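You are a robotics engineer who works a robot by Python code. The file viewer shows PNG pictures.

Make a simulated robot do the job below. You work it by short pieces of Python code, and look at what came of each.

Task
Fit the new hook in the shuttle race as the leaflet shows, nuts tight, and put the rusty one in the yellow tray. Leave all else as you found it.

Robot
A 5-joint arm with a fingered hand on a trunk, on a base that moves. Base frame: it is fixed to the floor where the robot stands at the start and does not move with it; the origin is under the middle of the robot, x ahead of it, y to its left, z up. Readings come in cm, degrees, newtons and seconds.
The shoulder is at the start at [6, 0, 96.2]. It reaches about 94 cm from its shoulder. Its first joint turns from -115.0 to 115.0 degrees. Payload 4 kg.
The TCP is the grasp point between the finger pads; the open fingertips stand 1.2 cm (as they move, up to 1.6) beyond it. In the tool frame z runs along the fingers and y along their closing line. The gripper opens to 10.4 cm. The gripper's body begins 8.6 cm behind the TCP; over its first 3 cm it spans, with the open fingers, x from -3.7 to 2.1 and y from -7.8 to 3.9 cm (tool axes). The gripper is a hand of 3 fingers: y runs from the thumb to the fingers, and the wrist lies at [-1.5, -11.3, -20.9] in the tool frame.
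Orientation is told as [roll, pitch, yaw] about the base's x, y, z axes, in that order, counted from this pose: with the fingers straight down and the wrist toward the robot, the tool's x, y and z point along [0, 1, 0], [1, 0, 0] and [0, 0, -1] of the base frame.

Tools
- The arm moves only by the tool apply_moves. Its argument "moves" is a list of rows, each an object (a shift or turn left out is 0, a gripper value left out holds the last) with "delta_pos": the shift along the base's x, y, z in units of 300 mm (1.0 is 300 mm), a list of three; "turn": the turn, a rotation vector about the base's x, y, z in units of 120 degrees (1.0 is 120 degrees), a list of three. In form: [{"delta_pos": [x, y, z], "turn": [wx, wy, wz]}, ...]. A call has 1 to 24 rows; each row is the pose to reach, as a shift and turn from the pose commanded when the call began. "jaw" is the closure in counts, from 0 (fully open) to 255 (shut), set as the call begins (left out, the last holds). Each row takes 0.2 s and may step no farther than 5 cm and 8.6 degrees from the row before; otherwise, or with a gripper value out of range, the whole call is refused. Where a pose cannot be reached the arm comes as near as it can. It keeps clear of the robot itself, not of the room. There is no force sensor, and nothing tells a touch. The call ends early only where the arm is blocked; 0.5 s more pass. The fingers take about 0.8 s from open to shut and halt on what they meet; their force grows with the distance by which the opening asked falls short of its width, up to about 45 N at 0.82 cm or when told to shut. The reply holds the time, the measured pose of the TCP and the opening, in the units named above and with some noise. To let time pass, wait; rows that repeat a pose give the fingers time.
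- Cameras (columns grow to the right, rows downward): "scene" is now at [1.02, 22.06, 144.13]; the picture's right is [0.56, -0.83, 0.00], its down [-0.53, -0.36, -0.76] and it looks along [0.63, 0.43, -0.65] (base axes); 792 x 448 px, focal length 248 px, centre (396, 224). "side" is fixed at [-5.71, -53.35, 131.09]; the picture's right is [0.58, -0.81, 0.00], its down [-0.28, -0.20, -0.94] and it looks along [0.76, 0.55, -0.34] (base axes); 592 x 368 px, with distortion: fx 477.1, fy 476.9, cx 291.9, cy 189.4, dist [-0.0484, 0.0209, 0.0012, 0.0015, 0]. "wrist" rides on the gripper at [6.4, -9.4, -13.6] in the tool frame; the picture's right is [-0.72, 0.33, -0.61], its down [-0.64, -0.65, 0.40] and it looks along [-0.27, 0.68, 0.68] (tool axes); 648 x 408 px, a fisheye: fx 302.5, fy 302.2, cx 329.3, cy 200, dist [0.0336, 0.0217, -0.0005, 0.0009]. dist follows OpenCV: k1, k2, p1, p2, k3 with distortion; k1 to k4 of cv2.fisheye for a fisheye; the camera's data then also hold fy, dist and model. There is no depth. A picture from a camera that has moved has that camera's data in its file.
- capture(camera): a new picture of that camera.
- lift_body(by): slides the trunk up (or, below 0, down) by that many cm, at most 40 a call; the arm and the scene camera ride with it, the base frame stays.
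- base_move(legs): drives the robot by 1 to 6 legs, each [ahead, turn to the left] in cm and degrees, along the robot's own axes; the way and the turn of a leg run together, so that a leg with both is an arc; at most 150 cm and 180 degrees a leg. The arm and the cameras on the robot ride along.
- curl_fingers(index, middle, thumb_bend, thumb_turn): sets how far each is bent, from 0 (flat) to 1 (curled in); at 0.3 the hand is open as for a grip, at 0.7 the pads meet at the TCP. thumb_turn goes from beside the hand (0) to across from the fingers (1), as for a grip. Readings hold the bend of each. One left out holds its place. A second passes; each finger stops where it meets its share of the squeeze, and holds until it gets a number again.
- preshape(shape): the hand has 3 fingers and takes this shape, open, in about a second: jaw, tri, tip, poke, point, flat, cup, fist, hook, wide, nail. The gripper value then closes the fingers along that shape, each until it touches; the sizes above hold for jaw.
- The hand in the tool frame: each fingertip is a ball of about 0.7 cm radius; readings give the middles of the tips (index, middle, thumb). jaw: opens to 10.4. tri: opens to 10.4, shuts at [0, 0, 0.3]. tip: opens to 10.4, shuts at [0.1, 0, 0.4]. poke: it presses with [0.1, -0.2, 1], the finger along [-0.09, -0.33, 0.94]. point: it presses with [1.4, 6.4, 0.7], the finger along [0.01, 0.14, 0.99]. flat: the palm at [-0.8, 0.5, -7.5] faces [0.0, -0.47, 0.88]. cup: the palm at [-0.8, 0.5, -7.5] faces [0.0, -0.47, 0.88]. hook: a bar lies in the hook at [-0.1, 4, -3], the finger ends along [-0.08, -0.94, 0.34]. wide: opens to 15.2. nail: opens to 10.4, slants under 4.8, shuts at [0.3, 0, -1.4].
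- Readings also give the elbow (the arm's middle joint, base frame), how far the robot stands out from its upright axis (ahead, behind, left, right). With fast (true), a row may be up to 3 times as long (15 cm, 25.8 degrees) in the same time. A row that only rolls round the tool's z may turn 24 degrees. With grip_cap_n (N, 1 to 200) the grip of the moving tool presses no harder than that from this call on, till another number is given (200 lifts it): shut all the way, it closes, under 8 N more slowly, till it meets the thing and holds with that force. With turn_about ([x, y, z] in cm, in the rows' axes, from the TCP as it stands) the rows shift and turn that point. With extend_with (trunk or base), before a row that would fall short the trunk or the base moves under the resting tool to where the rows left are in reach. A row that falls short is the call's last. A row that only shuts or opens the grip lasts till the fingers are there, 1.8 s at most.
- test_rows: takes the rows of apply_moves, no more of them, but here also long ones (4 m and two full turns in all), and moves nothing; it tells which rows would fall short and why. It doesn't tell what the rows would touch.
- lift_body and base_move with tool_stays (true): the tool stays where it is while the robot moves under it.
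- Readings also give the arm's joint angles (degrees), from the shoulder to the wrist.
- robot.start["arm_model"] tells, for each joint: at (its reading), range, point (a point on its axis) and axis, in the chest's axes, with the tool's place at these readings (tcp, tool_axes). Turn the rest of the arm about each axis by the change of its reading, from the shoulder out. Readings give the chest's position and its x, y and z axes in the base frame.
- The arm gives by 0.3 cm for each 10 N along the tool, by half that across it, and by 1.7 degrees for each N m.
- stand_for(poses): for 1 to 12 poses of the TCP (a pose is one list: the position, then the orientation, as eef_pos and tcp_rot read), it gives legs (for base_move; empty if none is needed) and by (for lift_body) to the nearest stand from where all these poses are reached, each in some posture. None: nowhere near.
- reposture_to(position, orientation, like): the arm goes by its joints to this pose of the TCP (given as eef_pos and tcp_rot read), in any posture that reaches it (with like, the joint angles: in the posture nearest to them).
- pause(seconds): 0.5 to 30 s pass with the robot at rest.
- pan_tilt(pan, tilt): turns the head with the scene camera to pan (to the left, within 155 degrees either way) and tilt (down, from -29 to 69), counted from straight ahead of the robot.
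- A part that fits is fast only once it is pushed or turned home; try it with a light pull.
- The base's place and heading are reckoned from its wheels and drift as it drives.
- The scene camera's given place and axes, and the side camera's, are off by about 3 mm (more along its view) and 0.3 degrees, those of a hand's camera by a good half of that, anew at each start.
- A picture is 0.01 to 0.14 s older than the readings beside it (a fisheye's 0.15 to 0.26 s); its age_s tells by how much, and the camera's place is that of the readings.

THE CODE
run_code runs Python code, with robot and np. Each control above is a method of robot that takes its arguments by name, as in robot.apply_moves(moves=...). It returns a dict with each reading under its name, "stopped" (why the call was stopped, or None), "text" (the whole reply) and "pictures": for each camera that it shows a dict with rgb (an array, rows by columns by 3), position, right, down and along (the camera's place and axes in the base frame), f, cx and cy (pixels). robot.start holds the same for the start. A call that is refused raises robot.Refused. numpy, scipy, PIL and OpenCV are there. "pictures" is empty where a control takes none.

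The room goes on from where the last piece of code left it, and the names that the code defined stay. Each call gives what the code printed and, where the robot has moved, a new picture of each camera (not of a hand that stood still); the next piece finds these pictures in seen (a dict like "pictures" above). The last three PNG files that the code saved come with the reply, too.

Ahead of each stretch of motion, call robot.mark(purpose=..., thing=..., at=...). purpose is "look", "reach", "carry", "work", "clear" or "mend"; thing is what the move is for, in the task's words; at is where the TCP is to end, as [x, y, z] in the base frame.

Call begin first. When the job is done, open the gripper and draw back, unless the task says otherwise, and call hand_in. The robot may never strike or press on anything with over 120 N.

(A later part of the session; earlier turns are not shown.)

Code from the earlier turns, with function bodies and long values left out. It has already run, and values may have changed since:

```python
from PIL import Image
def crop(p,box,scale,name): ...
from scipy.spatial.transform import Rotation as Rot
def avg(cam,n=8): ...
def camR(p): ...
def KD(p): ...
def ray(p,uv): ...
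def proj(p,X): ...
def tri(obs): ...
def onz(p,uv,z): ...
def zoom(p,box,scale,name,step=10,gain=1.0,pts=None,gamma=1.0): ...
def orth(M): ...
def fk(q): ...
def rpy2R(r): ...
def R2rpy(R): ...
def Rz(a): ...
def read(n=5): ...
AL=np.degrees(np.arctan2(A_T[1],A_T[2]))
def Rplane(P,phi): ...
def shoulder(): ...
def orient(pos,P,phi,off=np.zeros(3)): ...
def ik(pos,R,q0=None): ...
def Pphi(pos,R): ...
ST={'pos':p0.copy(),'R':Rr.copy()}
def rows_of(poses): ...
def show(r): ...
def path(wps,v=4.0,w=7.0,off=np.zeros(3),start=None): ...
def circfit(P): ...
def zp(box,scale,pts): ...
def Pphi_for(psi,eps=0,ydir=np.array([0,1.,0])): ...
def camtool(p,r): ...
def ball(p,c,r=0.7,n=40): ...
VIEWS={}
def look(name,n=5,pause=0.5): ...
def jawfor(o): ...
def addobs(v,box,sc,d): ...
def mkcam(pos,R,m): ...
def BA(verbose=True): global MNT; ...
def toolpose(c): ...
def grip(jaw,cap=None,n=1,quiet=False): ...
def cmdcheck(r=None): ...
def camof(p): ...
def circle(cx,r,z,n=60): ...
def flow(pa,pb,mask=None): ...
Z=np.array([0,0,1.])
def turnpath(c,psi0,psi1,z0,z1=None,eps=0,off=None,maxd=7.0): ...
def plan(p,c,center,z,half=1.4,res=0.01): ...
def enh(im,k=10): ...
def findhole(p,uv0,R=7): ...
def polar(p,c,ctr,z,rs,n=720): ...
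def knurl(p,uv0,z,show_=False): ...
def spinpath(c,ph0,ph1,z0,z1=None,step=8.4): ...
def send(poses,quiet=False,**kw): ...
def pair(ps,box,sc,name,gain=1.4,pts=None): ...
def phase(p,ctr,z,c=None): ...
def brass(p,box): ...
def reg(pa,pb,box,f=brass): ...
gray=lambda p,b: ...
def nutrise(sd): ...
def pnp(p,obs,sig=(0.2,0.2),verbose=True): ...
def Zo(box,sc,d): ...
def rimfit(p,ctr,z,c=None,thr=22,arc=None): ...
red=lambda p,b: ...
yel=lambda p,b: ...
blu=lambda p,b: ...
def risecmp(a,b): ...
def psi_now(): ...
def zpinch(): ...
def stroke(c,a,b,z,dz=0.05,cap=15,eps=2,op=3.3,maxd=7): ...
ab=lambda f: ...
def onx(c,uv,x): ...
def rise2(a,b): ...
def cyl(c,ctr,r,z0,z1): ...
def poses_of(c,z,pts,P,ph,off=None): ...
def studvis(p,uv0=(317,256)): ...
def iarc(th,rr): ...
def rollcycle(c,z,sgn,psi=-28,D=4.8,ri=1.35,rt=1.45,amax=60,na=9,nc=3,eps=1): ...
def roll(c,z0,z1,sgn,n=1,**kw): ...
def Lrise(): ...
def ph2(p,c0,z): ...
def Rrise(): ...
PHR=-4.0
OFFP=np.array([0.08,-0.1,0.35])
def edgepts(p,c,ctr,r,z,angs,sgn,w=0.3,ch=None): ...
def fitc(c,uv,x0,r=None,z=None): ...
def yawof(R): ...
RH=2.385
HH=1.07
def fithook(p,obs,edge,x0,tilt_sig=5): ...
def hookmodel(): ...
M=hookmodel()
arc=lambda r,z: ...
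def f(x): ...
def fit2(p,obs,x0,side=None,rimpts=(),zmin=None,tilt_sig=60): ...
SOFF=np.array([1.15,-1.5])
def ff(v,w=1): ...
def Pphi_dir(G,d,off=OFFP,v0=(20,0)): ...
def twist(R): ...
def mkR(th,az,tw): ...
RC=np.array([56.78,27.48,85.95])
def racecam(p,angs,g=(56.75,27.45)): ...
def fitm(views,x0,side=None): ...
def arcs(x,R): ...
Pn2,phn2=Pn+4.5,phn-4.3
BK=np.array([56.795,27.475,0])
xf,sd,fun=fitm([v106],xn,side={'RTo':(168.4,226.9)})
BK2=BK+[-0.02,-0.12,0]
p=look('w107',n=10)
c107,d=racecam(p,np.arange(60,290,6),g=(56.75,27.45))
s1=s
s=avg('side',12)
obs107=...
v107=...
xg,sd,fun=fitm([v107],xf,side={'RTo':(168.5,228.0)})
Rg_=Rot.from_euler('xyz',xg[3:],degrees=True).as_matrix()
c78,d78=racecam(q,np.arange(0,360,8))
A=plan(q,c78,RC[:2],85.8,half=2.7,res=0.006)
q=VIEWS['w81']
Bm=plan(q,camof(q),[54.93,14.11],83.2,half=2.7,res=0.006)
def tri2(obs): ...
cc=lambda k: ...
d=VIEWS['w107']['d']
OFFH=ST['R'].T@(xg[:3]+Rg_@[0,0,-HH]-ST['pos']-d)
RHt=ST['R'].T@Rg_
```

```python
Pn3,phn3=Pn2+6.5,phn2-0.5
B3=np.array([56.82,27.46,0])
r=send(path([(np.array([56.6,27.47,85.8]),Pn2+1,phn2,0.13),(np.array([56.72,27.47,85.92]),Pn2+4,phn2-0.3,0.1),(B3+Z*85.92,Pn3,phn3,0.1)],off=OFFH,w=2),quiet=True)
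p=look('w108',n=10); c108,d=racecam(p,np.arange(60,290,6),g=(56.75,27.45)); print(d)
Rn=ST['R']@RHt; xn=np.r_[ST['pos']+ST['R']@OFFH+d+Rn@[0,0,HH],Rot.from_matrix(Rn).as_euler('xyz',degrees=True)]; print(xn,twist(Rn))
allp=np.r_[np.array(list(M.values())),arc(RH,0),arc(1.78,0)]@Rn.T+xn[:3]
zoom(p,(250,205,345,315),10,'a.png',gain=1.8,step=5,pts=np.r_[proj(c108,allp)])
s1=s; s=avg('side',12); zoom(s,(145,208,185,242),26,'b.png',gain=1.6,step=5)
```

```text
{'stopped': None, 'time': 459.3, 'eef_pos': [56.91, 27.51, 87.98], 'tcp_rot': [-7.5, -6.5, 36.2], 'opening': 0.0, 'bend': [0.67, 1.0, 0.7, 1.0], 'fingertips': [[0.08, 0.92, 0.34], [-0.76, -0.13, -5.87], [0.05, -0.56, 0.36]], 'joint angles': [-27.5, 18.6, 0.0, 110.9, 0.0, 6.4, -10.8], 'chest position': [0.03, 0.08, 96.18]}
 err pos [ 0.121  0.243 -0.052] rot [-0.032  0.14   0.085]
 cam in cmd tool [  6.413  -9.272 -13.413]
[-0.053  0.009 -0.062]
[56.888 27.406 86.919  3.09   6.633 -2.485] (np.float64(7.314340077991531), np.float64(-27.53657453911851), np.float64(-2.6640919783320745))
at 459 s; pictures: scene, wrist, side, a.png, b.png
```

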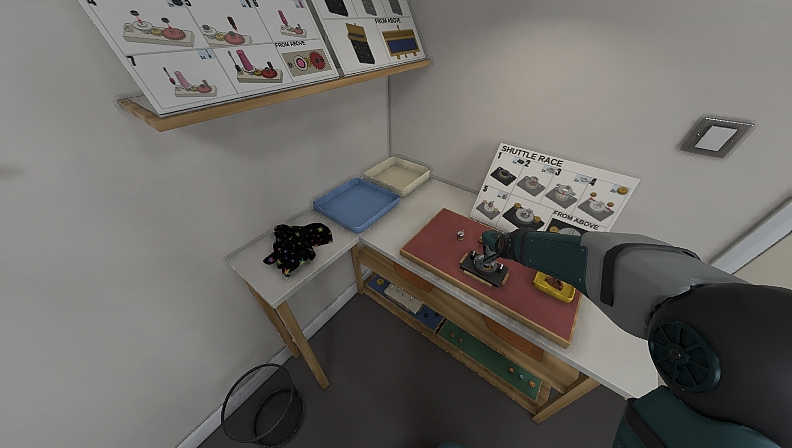

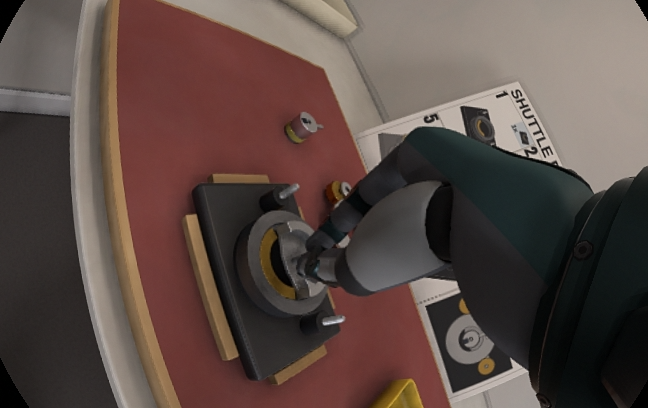

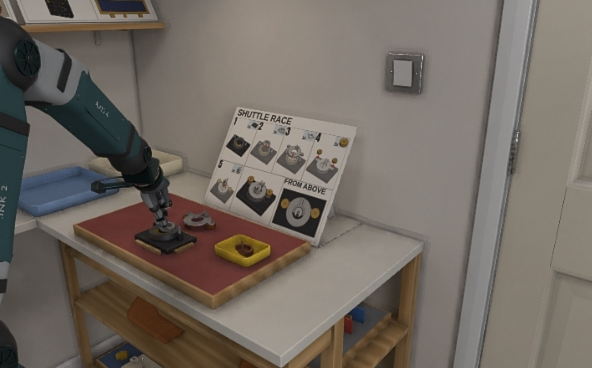

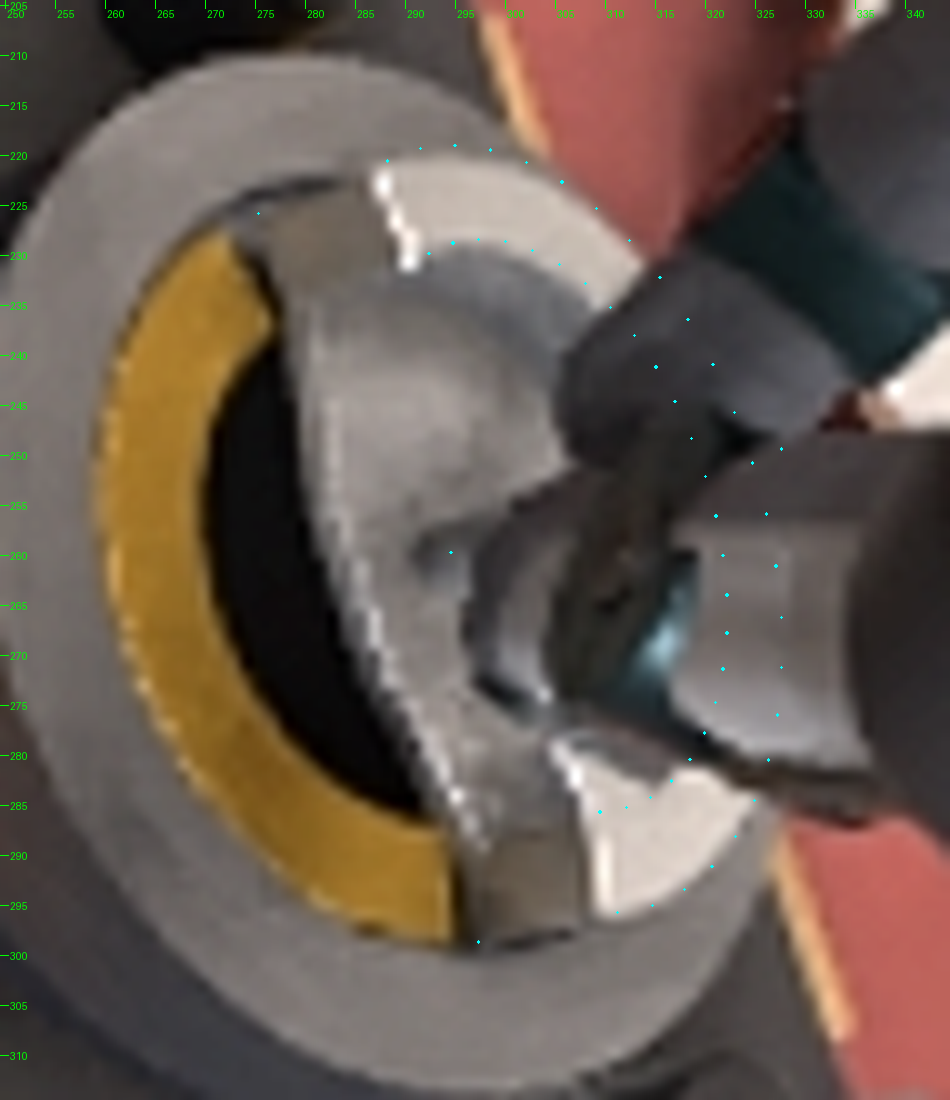

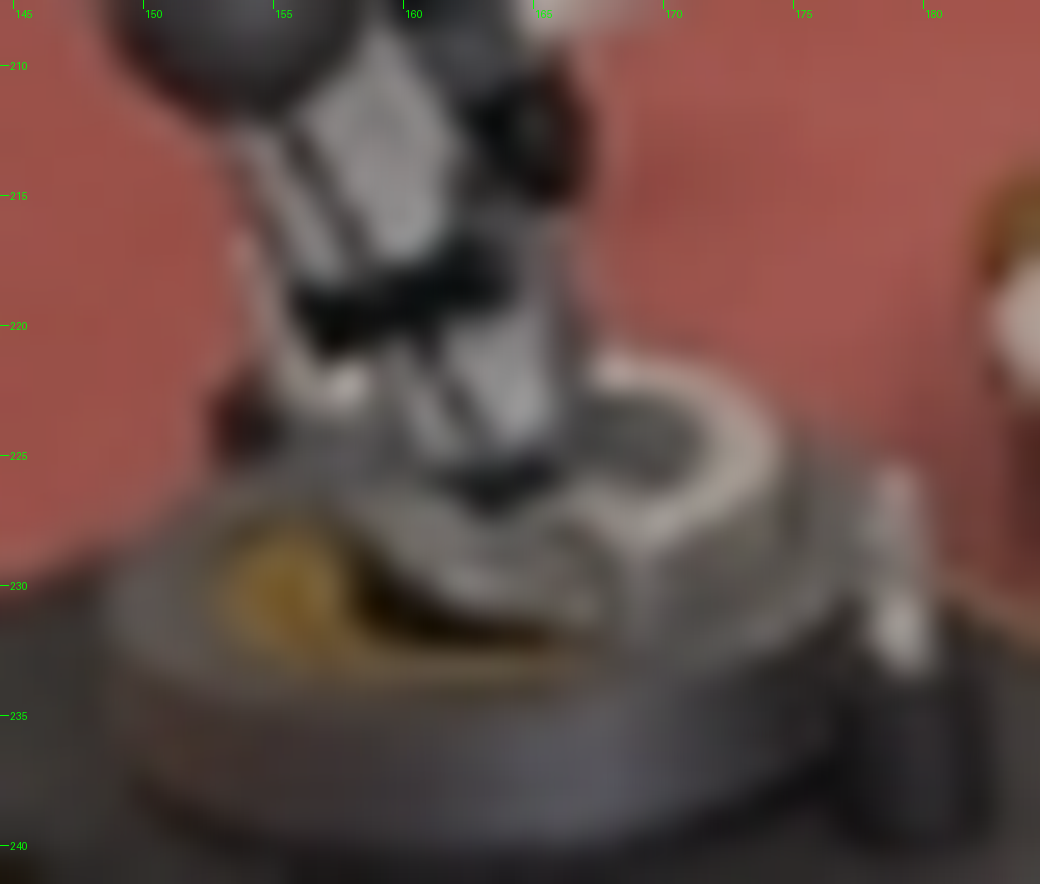

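```python
obs108={'LTo':(286.8,221.2),'LTi':(290,231),'LBo':(275,226.7),'RTo':(309,296),'RBo':(297,298.6),'pbase':(294.6,260.2)}
v108=(c108,obs108,[(291,220.2,RH),(296,220.2,RH),(303,222.3,RH),(309,226.3,RH),(314,230.5,RH),(295,229.3,1.78),(301,230.3,1.78),(307,233.7,1.78),(316,294.2,RH),(321,290,RH),(325,284.5,RH)])
xh,sd,fun=fitm([v108],xn,side={'RTo':(168.7,227.8)}); print(xh,sd,fun)
Rh_=Rot.from_euler('xyz',xh[3:],degrees=True).as_matrix(); print(twist(Rh_)); allp=arcs(xh,Rh_)
print('bottom ctr',xh[:3]+Rh_@[0,0,-HH])
zoom(s,(145,208,185,242),26,'b.png',gain=1.6,step=5,pts=proj(s,allp)+SOFF)
pair([VIEWS['w106'],p],(262,212,332,307),9.5,'a.png',2.0)
```

```text
[56.974 27.415 86.729  1.29   2.258 -4.5  ] [0.062 0.017 0.059 1.026 1.293 1.121] [-0.567  0.704  1.507 -0.804 -0.165  0.751  0.652 -0.556 -0.831  0.285 -0.886  0.105  0.054  0.017  0.013 -0.393  0.197  0.064 -0.438 -0.956  0.148
 -0.466 -0.302 -0.257  3.134]
(np.float64(2.6003046795265017), np.float64(-34.245024823477614), np.float64(-4.525240743142405))
[[-103.    -103.739    2.379   85.629    2.397   86.698]
 [ -77.25   -78.367    2.447   85.587    2.482   86.656]
 [ -51.5    -53.606    2.502   85.559    2.548   86.628]
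 [ -25.75   -29.252    2.535   85.552    2.583   86.621]
 [   0.      -5.071    2.539   85.566    2.582   86.635]
 [  25.75    19.187    2.515   85.598    2.545   86.667]
 [  51.5     43.777    2.466   85.643    2.477   86.712]
 [  77.25    68.937    2.4     85.691    2.389   86.76 ]
 [ 103.      94.839    2.329   85.733    2.299   86.802]]
bottom ctr [56.934 27.443 85.66 ]
at 459 s; pictures: b.png, _t.png, a.png
```

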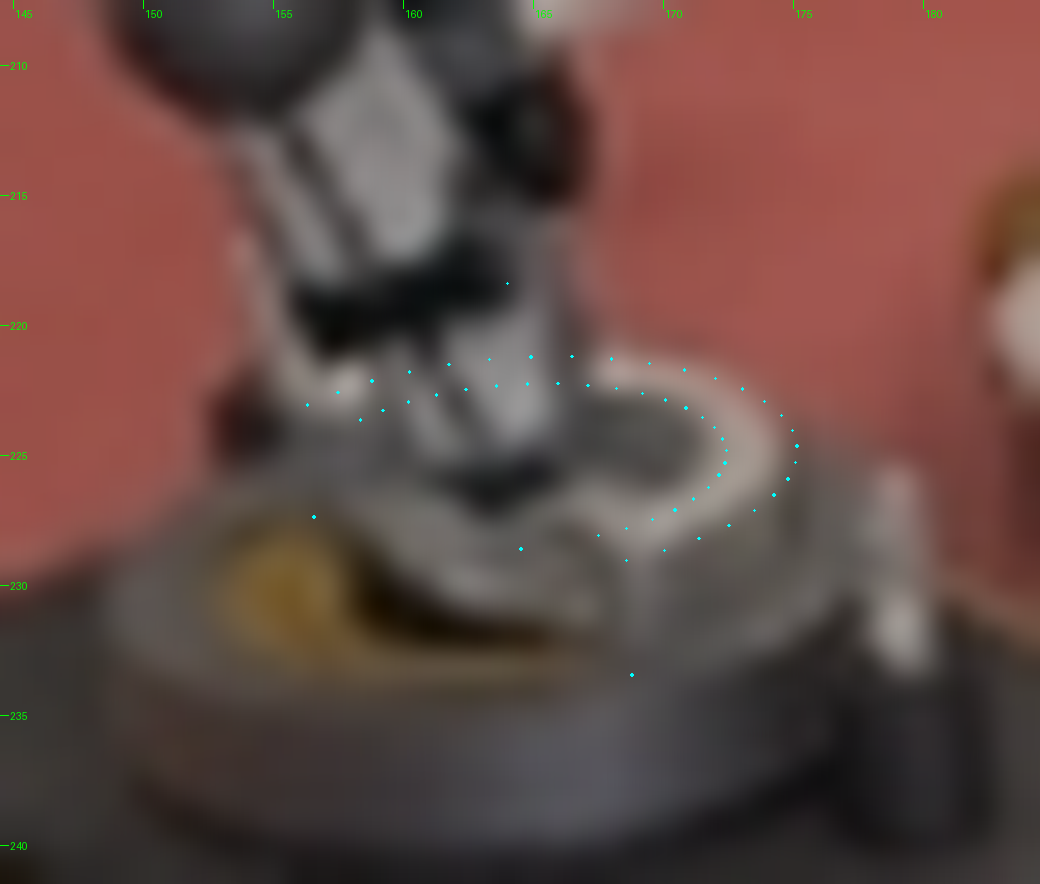

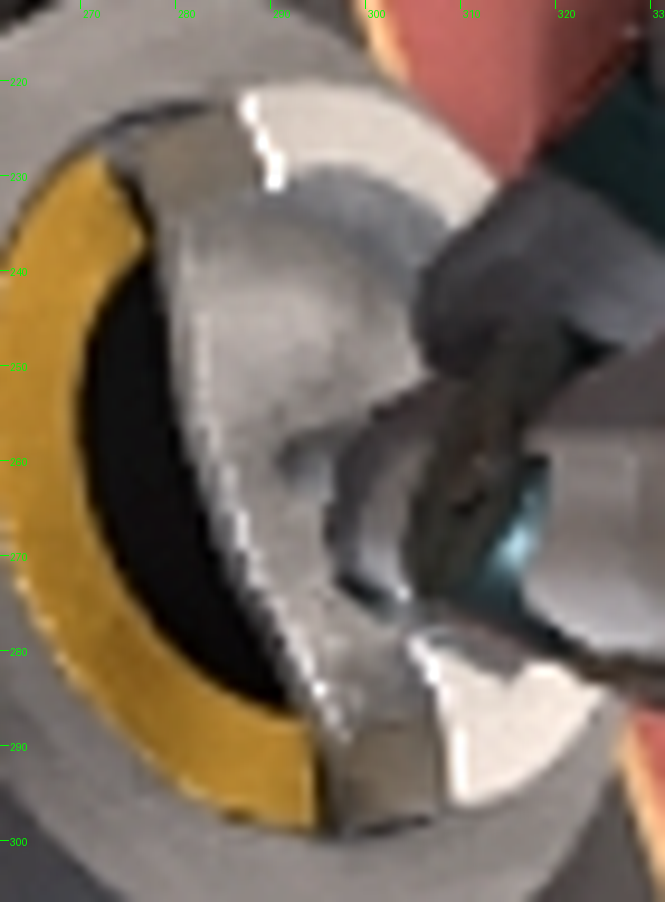

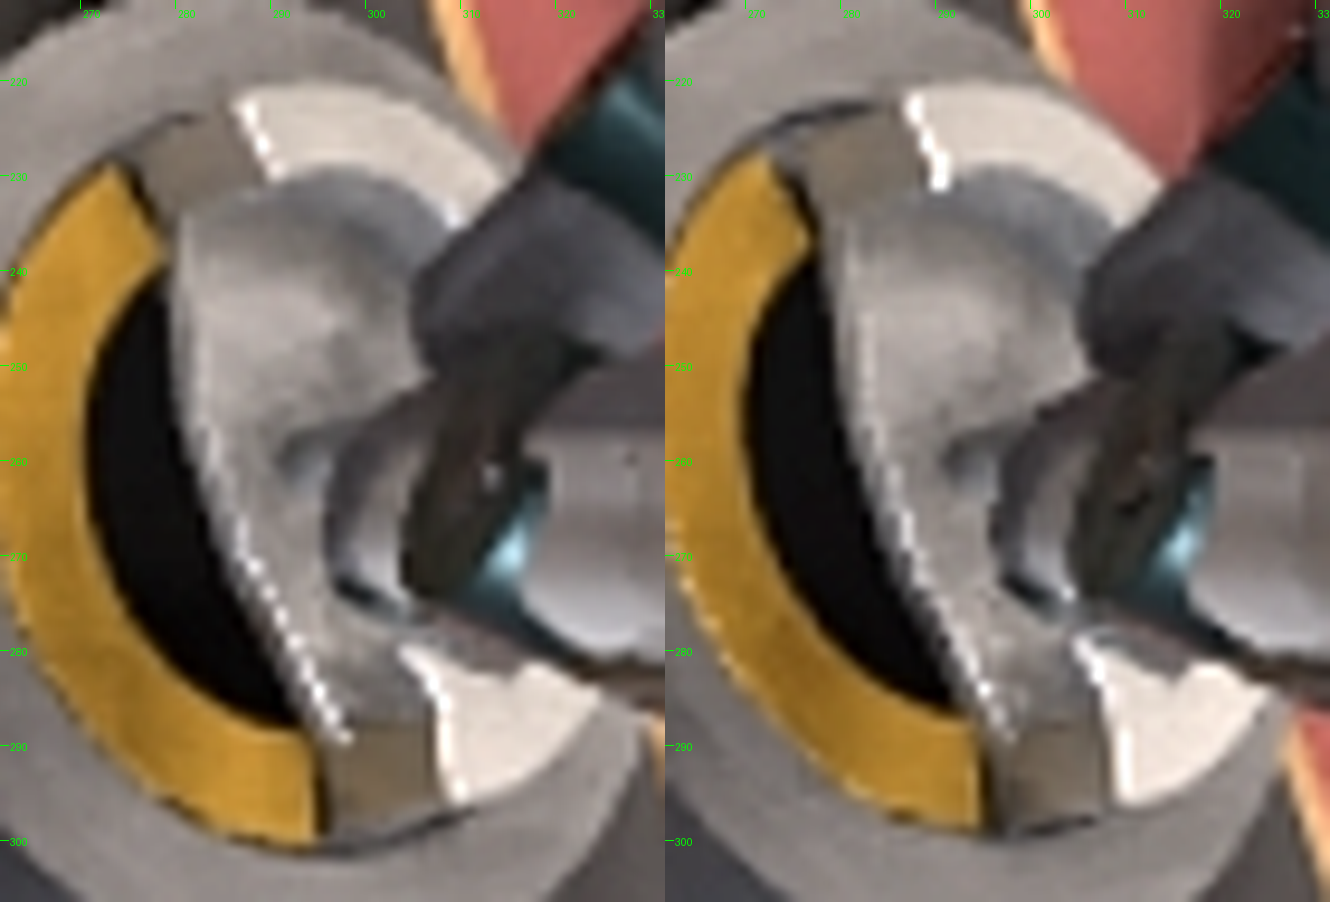

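```python
r=send(path([(B3+[-0.01,0.02,85.52],Pn3,phn3,0.08)],off=OFFH),quiet=True)
p=look('w109',n=10); c109,d=racecam(p,np.arange(60,290,6),g=(56.75,27.45)); print(d)
pair([VIEWS['w108'],p],(262,212,332,307),9.5,'a.png',2.0)
s1=s; s=avg('side',12); pair([s1,s],(145,208,185,242),18,'b.png',1.6)
```

```text
{'stopped': None, 'time': 461.1, 'eef_pos': [56.95, 27.28, 87.63], 'tcp_rot': [-7.6, -6.5, 36.2], 'opening': 0.0, 'bend': [0.68, 1.0, 0.7, 1.0], 'fingertips': [[0.05, 0.82, 0.41], [-0.76, -0.13, -5.87], [0.04, -0.61, 0.34]], 'joint angles': [-27.5, 18.9, 0.0, 111.0, 0.0, 6.0, -10.8], 'chest position': [0.03, 0.07, 96.18]}
 err pos [ 0.171 -0.007 -0.002] rot [-0.112  0.081  0.051]
 cam in cmd tool [  6.319  -9.048 -13.668]
[ 0.031 -0.054  0.05 ]
at 461 s; pictures: scene, wrist, side, a.png, _t.png, b.png
```

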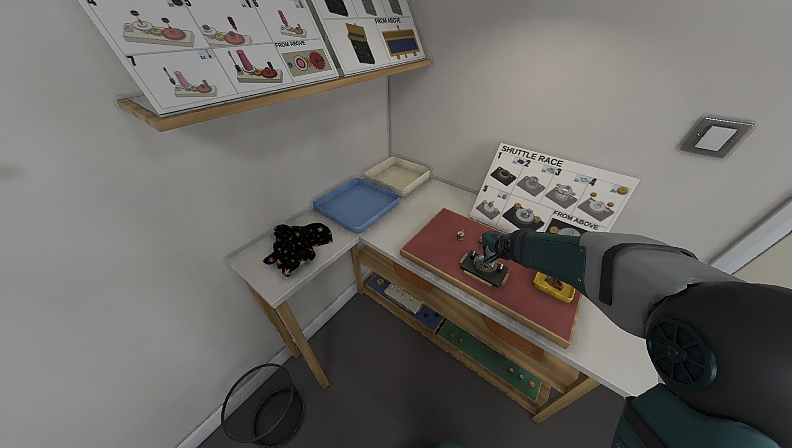

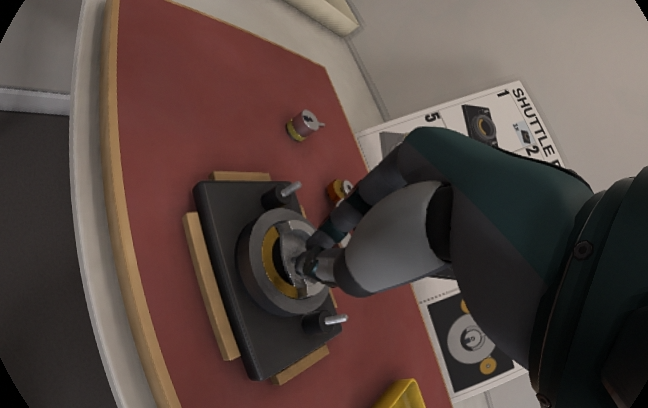

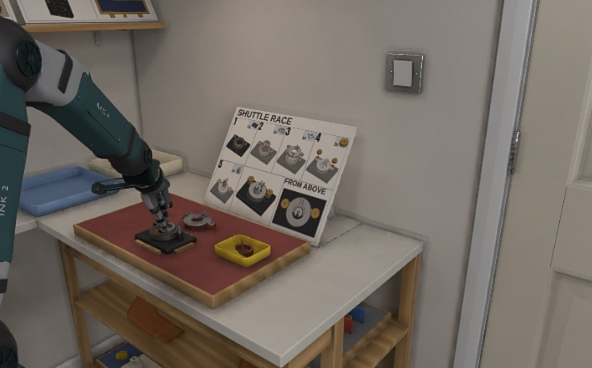

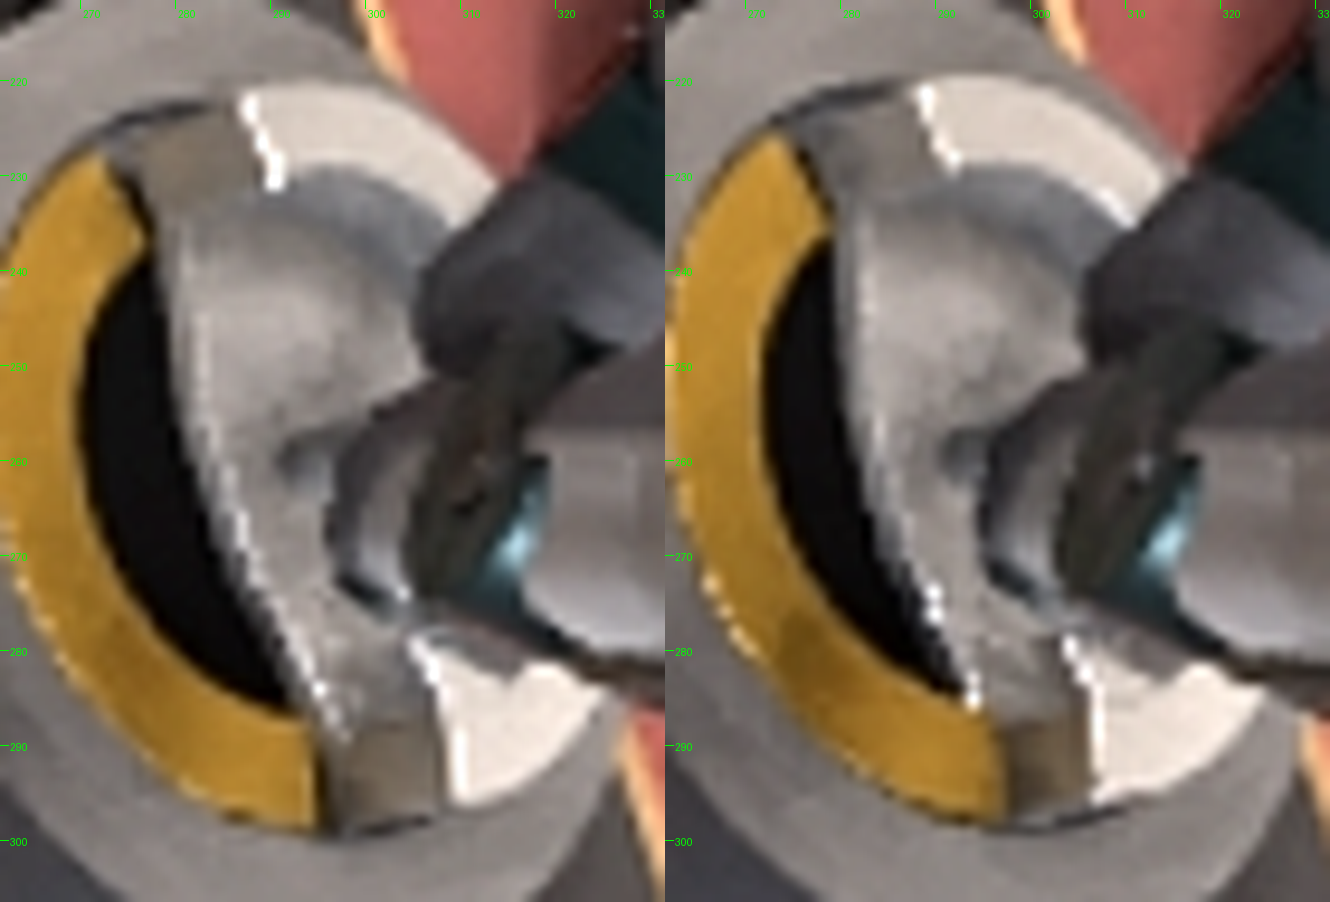

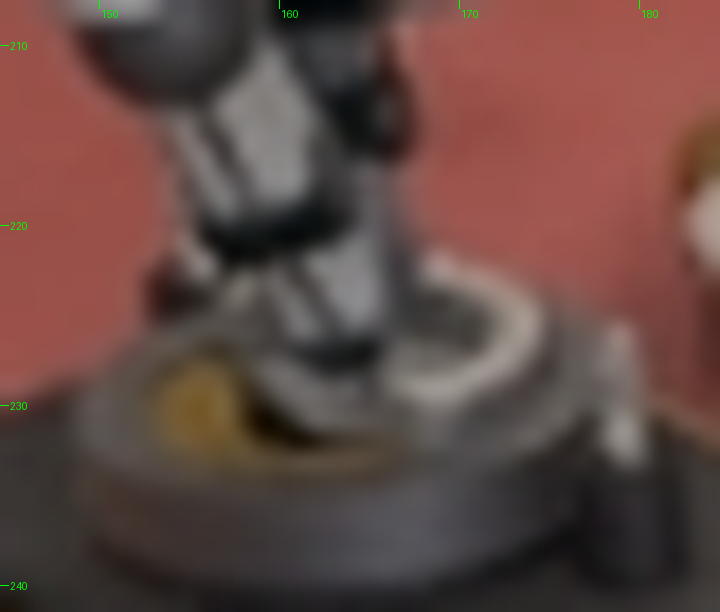

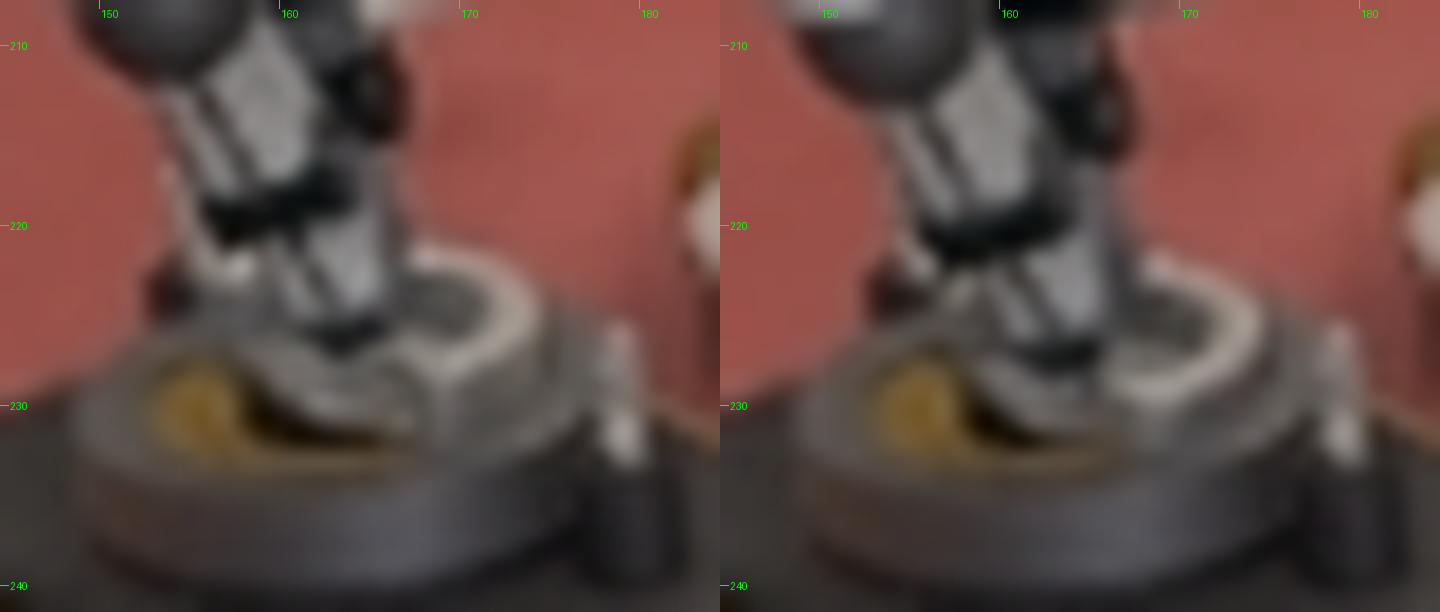

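```python
obs109={'LTo':(288,220.2),'LTi':(292,229.5),'RTo':(306.5,296),'pbase':(294.3,259.8)}
v109=(c109,obs109,[(293,219.3,RH),(298,219.4,RH),(304,221.5,RH),(309.5,225.3,RH),(314.5,230.3,RH),(296,228.6,1.78),(302,229.5,1.78),(308,233.2,1.78),(314,294.7,RH),(320,290.5,RH),(324.7,284.7,RH)])
xi,sd,fun=fitm([v109],xh,side={'RTo':(168.3,229.8),'LTo':(156.6,223.8)}); print(xi,sd,fun)
Ri_=Rot.from_euler('xyz',xi[3:],degrees=True).as_matrix(); print(twist(Ri_)); allp=arcs(xi,Ri_)
zoom(s,(145,208,185,242),26,'b.png',gain=1.6,step=5,pts=proj(s,allp)+SOFF)
zoom(p,(250,205,345,315),10,'a.png',gain=1.8,step=5,pts=np.r_[proj(c109,allp)])
```

```text
[56.942 27.391 86.527  2.513  1.752 -7.784] [0.06  0.015 0.054 0.922 1.192 1.101] [ 0.165  0.033 -0.308  0.008  0.541 -0.157 -0.879 -0.18  -0.046  0.364  0.399 -0.002 -0.401  0.023  0.092 -0.395 -0.042 -0.413  0.066 -0.58   1.315
  0.475 -0.585]
(np.float64(3.062594831807766), np.float64(-62.920630265510546), np.float64(-7.82287027332419))
[[-103.    -107.462    2.375   85.373    2.416   86.442]
 [ -77.25   -81.984    2.435   85.341    2.489   86.409]
 [ -51.5    -57.066    2.486   85.332    2.543   86.4  ]
 [ -25.75   -32.55     2.517   85.348    2.567   86.416]
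 [   0.      -8.225    2.524   85.386    2.558   86.454]
 [  25.75    16.148    2.504   85.439    2.515   86.507]
 [  51.5     40.819    2.46    85.495    2.447   86.564]
 [  77.25    66.019    2.4     85.545    2.364   86.613]
 [ 103.      91.903    2.336   85.577    2.284   86.645]]
at 461 s; pictures: b.png, a.png
```

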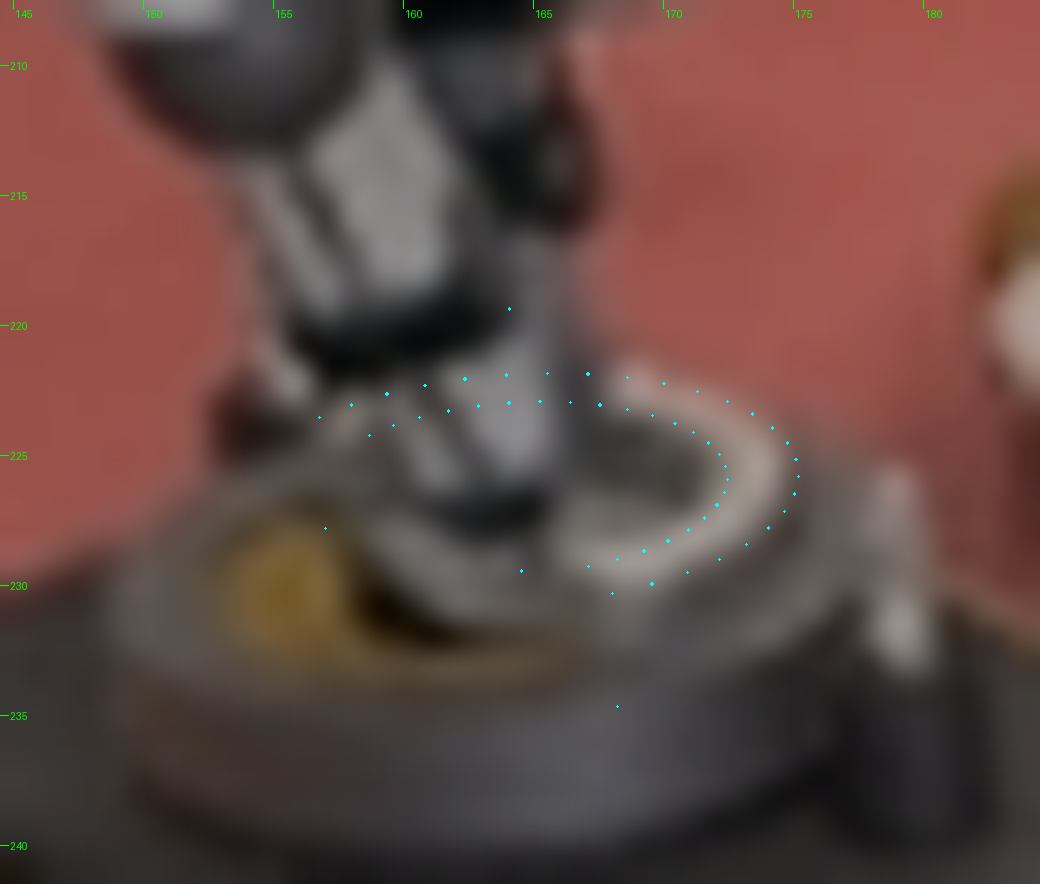

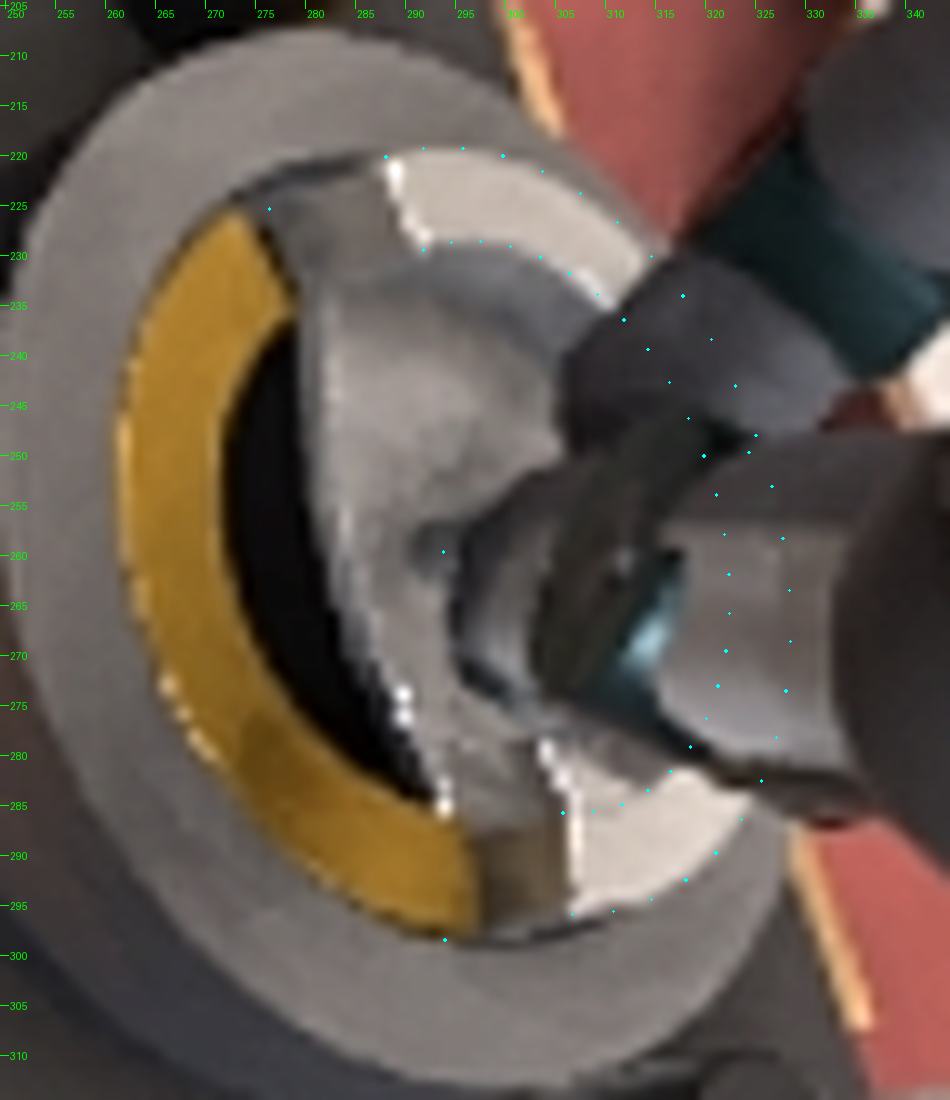

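```python
robot.mark(purpose='work',thing='new hook',at=[56.7,27.4,86.9])
r=send(path([(B3+[-0.07,0.1,85.3],Pn3,phn3,0.1),(B3+[-0.07,0.12,84.85],Pn3,phn3,0.11)],off=OFFH),quiet=True)
p=look('w110',n=10); c110,d=racecam(p,np.arange(60,290,6),g=(56.75,27.45)); print(d)
pair([VIEWS['w109'],p],(262,205,342,307),8.5,'a.png',2.0)
s1=s; s=avg('side',12); pair([s1,s],(145,208,185,242),18,'b.png',1.6)
```

```text
{'stopped': None, 'time': 463.6, 'eef_pos': [56.9, 27.56, 86.86], 'tcp_rot': [-7.5, -6.5, 36.2], 'opening': 0.04, 'bend': [0.68, 1.0, 0.7, 1.0], 'fingertips': [[0.05, 0.82, 0.41], [-0.76, -0.13, -5.87], [0.03, -0.61, 0.28]], 'joint angles': [-27.6, 19.7, 0.0, 111.3, 0.0, 5.0, -10.7], 'chest position': [0.02, 0.07, 96.18]}
 err pos [ 0.181  0.173 -0.102] rot [-0.032  0.14  -0.053]
 cam in cmd tool [  6.408  -9.058 -13.671]
[ 0.065  0.026 -0.001]
at 464 s; pictures: scene, wrist, side, a.png, _t.png, b.png
```

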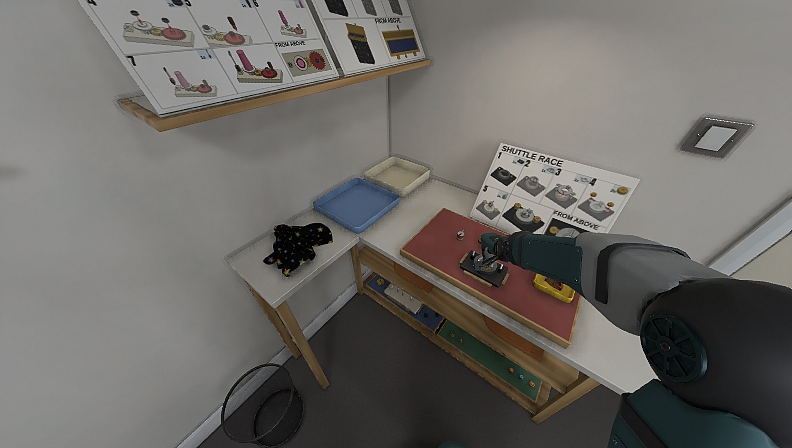

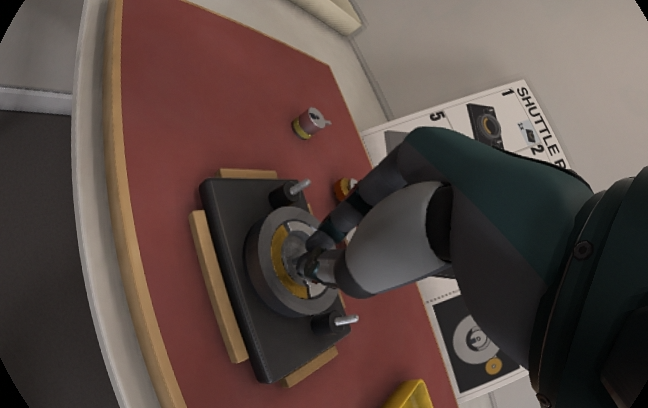

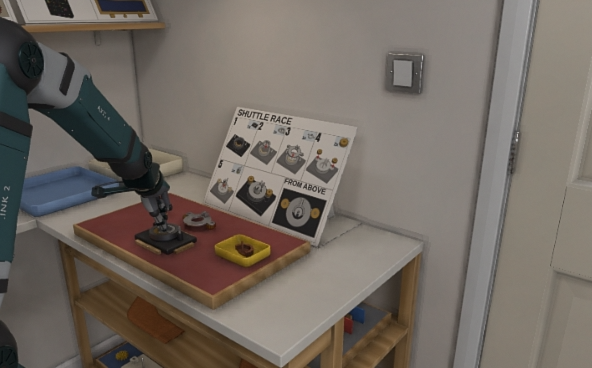

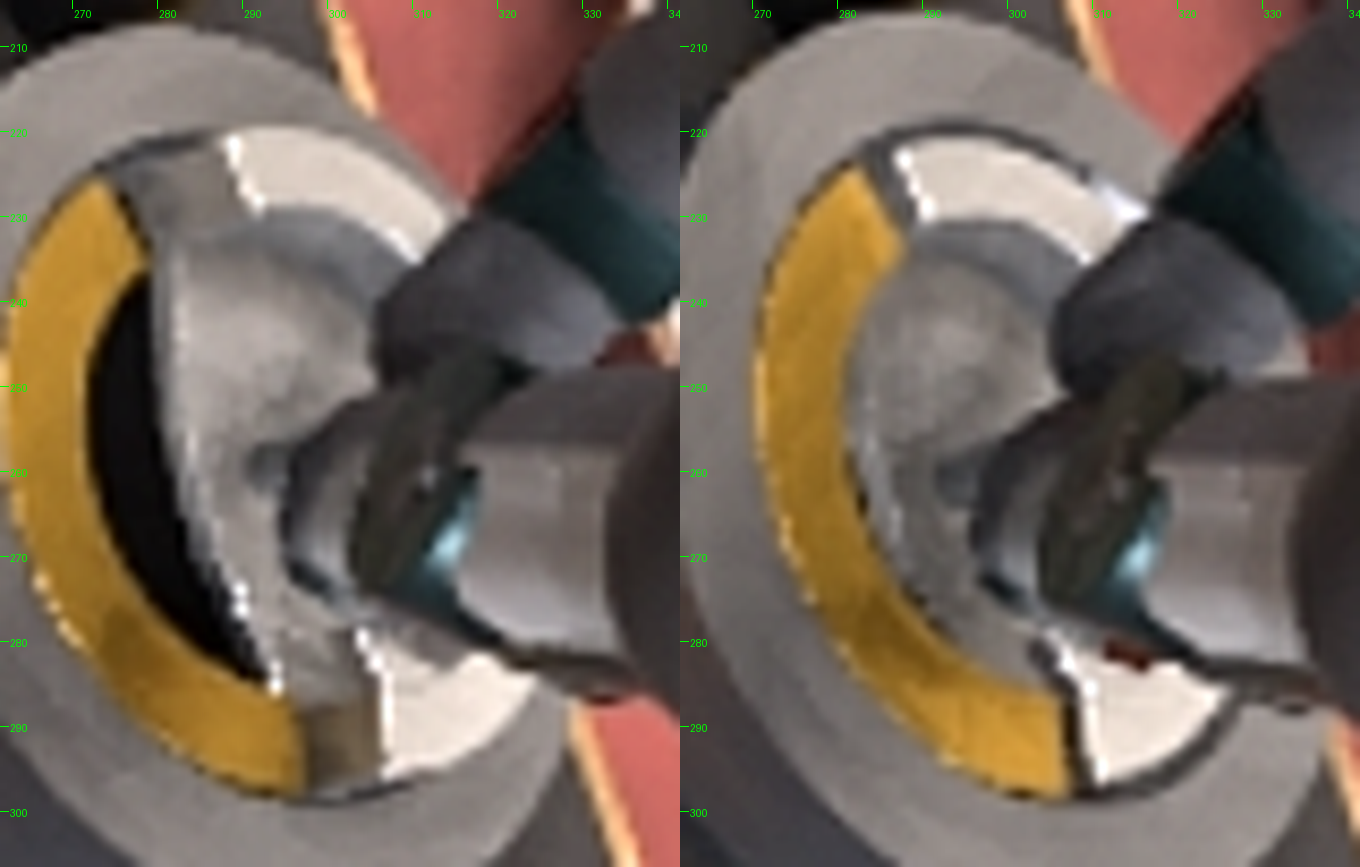

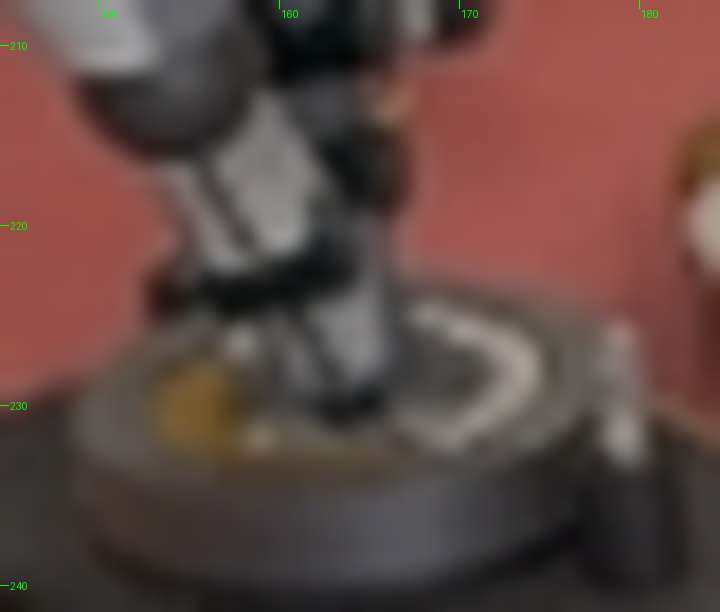

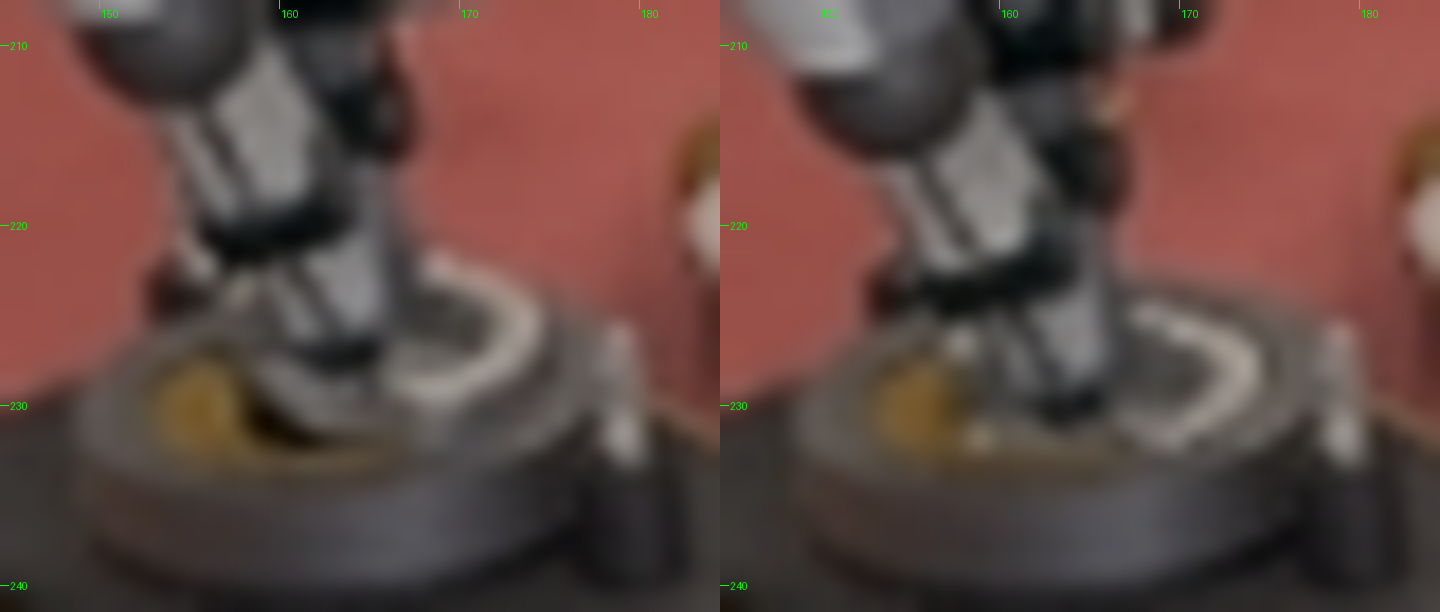

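```python
r=send(path([(B3+[-0.07,0.12,84.5],Pn3,phn3,0.12)],off=OFFH),quiet=True); print(np.array(r['eef_pos'])-ST['pos'],r['opening'])
robot.mark(purpose='clear',thing='new hook',at=[60.0,27.5,90.0])
r=grip(jawfor(0.9),quiet=True); print(np.array(r['eef_pos'])-ST['pos'],r['opening'])
cur=ST['pos']+ST['R']@OFFP; print(cur)
send(path([(cur+[0,0,0.9],Pn3,phn3,0.45),(cur+[0.1,0,2.6],Pn3-2,phn3+2,0.9),(np.array([59.5,27.5,90.0]),AL+1,-5,1.6),(np.array([64.0,27.6,90.0]),AL,PHR,2.2)],off=OFFP),quiet=True)
robot.mark(purpose='reach',thing='cover ring',at=[67.6,28.1,84.7])
ST['r']=robot.preshape(shape='jaw')
p=look('w111',n=10,pause=0); c111,d=racecam(p,np.arange(0,360,8),g=(56.75,27.45)); print(d)
A=plan(VIEWS['w78'],VIEWS['w78']['cam'],RC[:2],85.8,half=2.7,res=0.007); B=plan(p,c111,RC[:2],85.8,half=2.7,res=0.007)
Image.fromarray(np.clip(np.hstack([A*1.5,B*1.3]),0,255).astype(np.uint8)).save('a.png')
s=avg('side',12); zoom(s,(145,208,185,242),26,'b.png',gain=1.6,step=5)
zoom(p,(110,150,350,390),4.5,'c.png',gain=1.3)
```

```text
[0.091 0.303 0.198] 0.08
[ 0.181  0.193 -0.082] 0.72
[56.653 27.38  86.245]
{'stopped': None, 'time': 468.9, 'eef_pos': [64.17, 27.75, 90.38], 'tcp_rot': [-2.4, 0.2, 27.6], 'opening': 9.67, 'bend': [0.3, 0.35, 0.33, 0.97], 'fingertips': [[0.52, 5.78, 0.33], [-1.09, 5.35, 0.38], [0.04, -5.75, 0.15]], 'joint angles': [-24.4, 29.3, 0.0, 87.5, 0.0, 26.2, -4.1], 'chest position': [0.02, 0.07, 96.18]}
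 err pos [0.051 0.161 0.027] rot [-0.056  0.121  0.088]
 cam in cmd tool [  6.482  -9.232 -13.57 ]
[-0.12  -0.03   0.004]
at 469 s; pictures: scene, wrist, side, a.png, b.png, c.png
```

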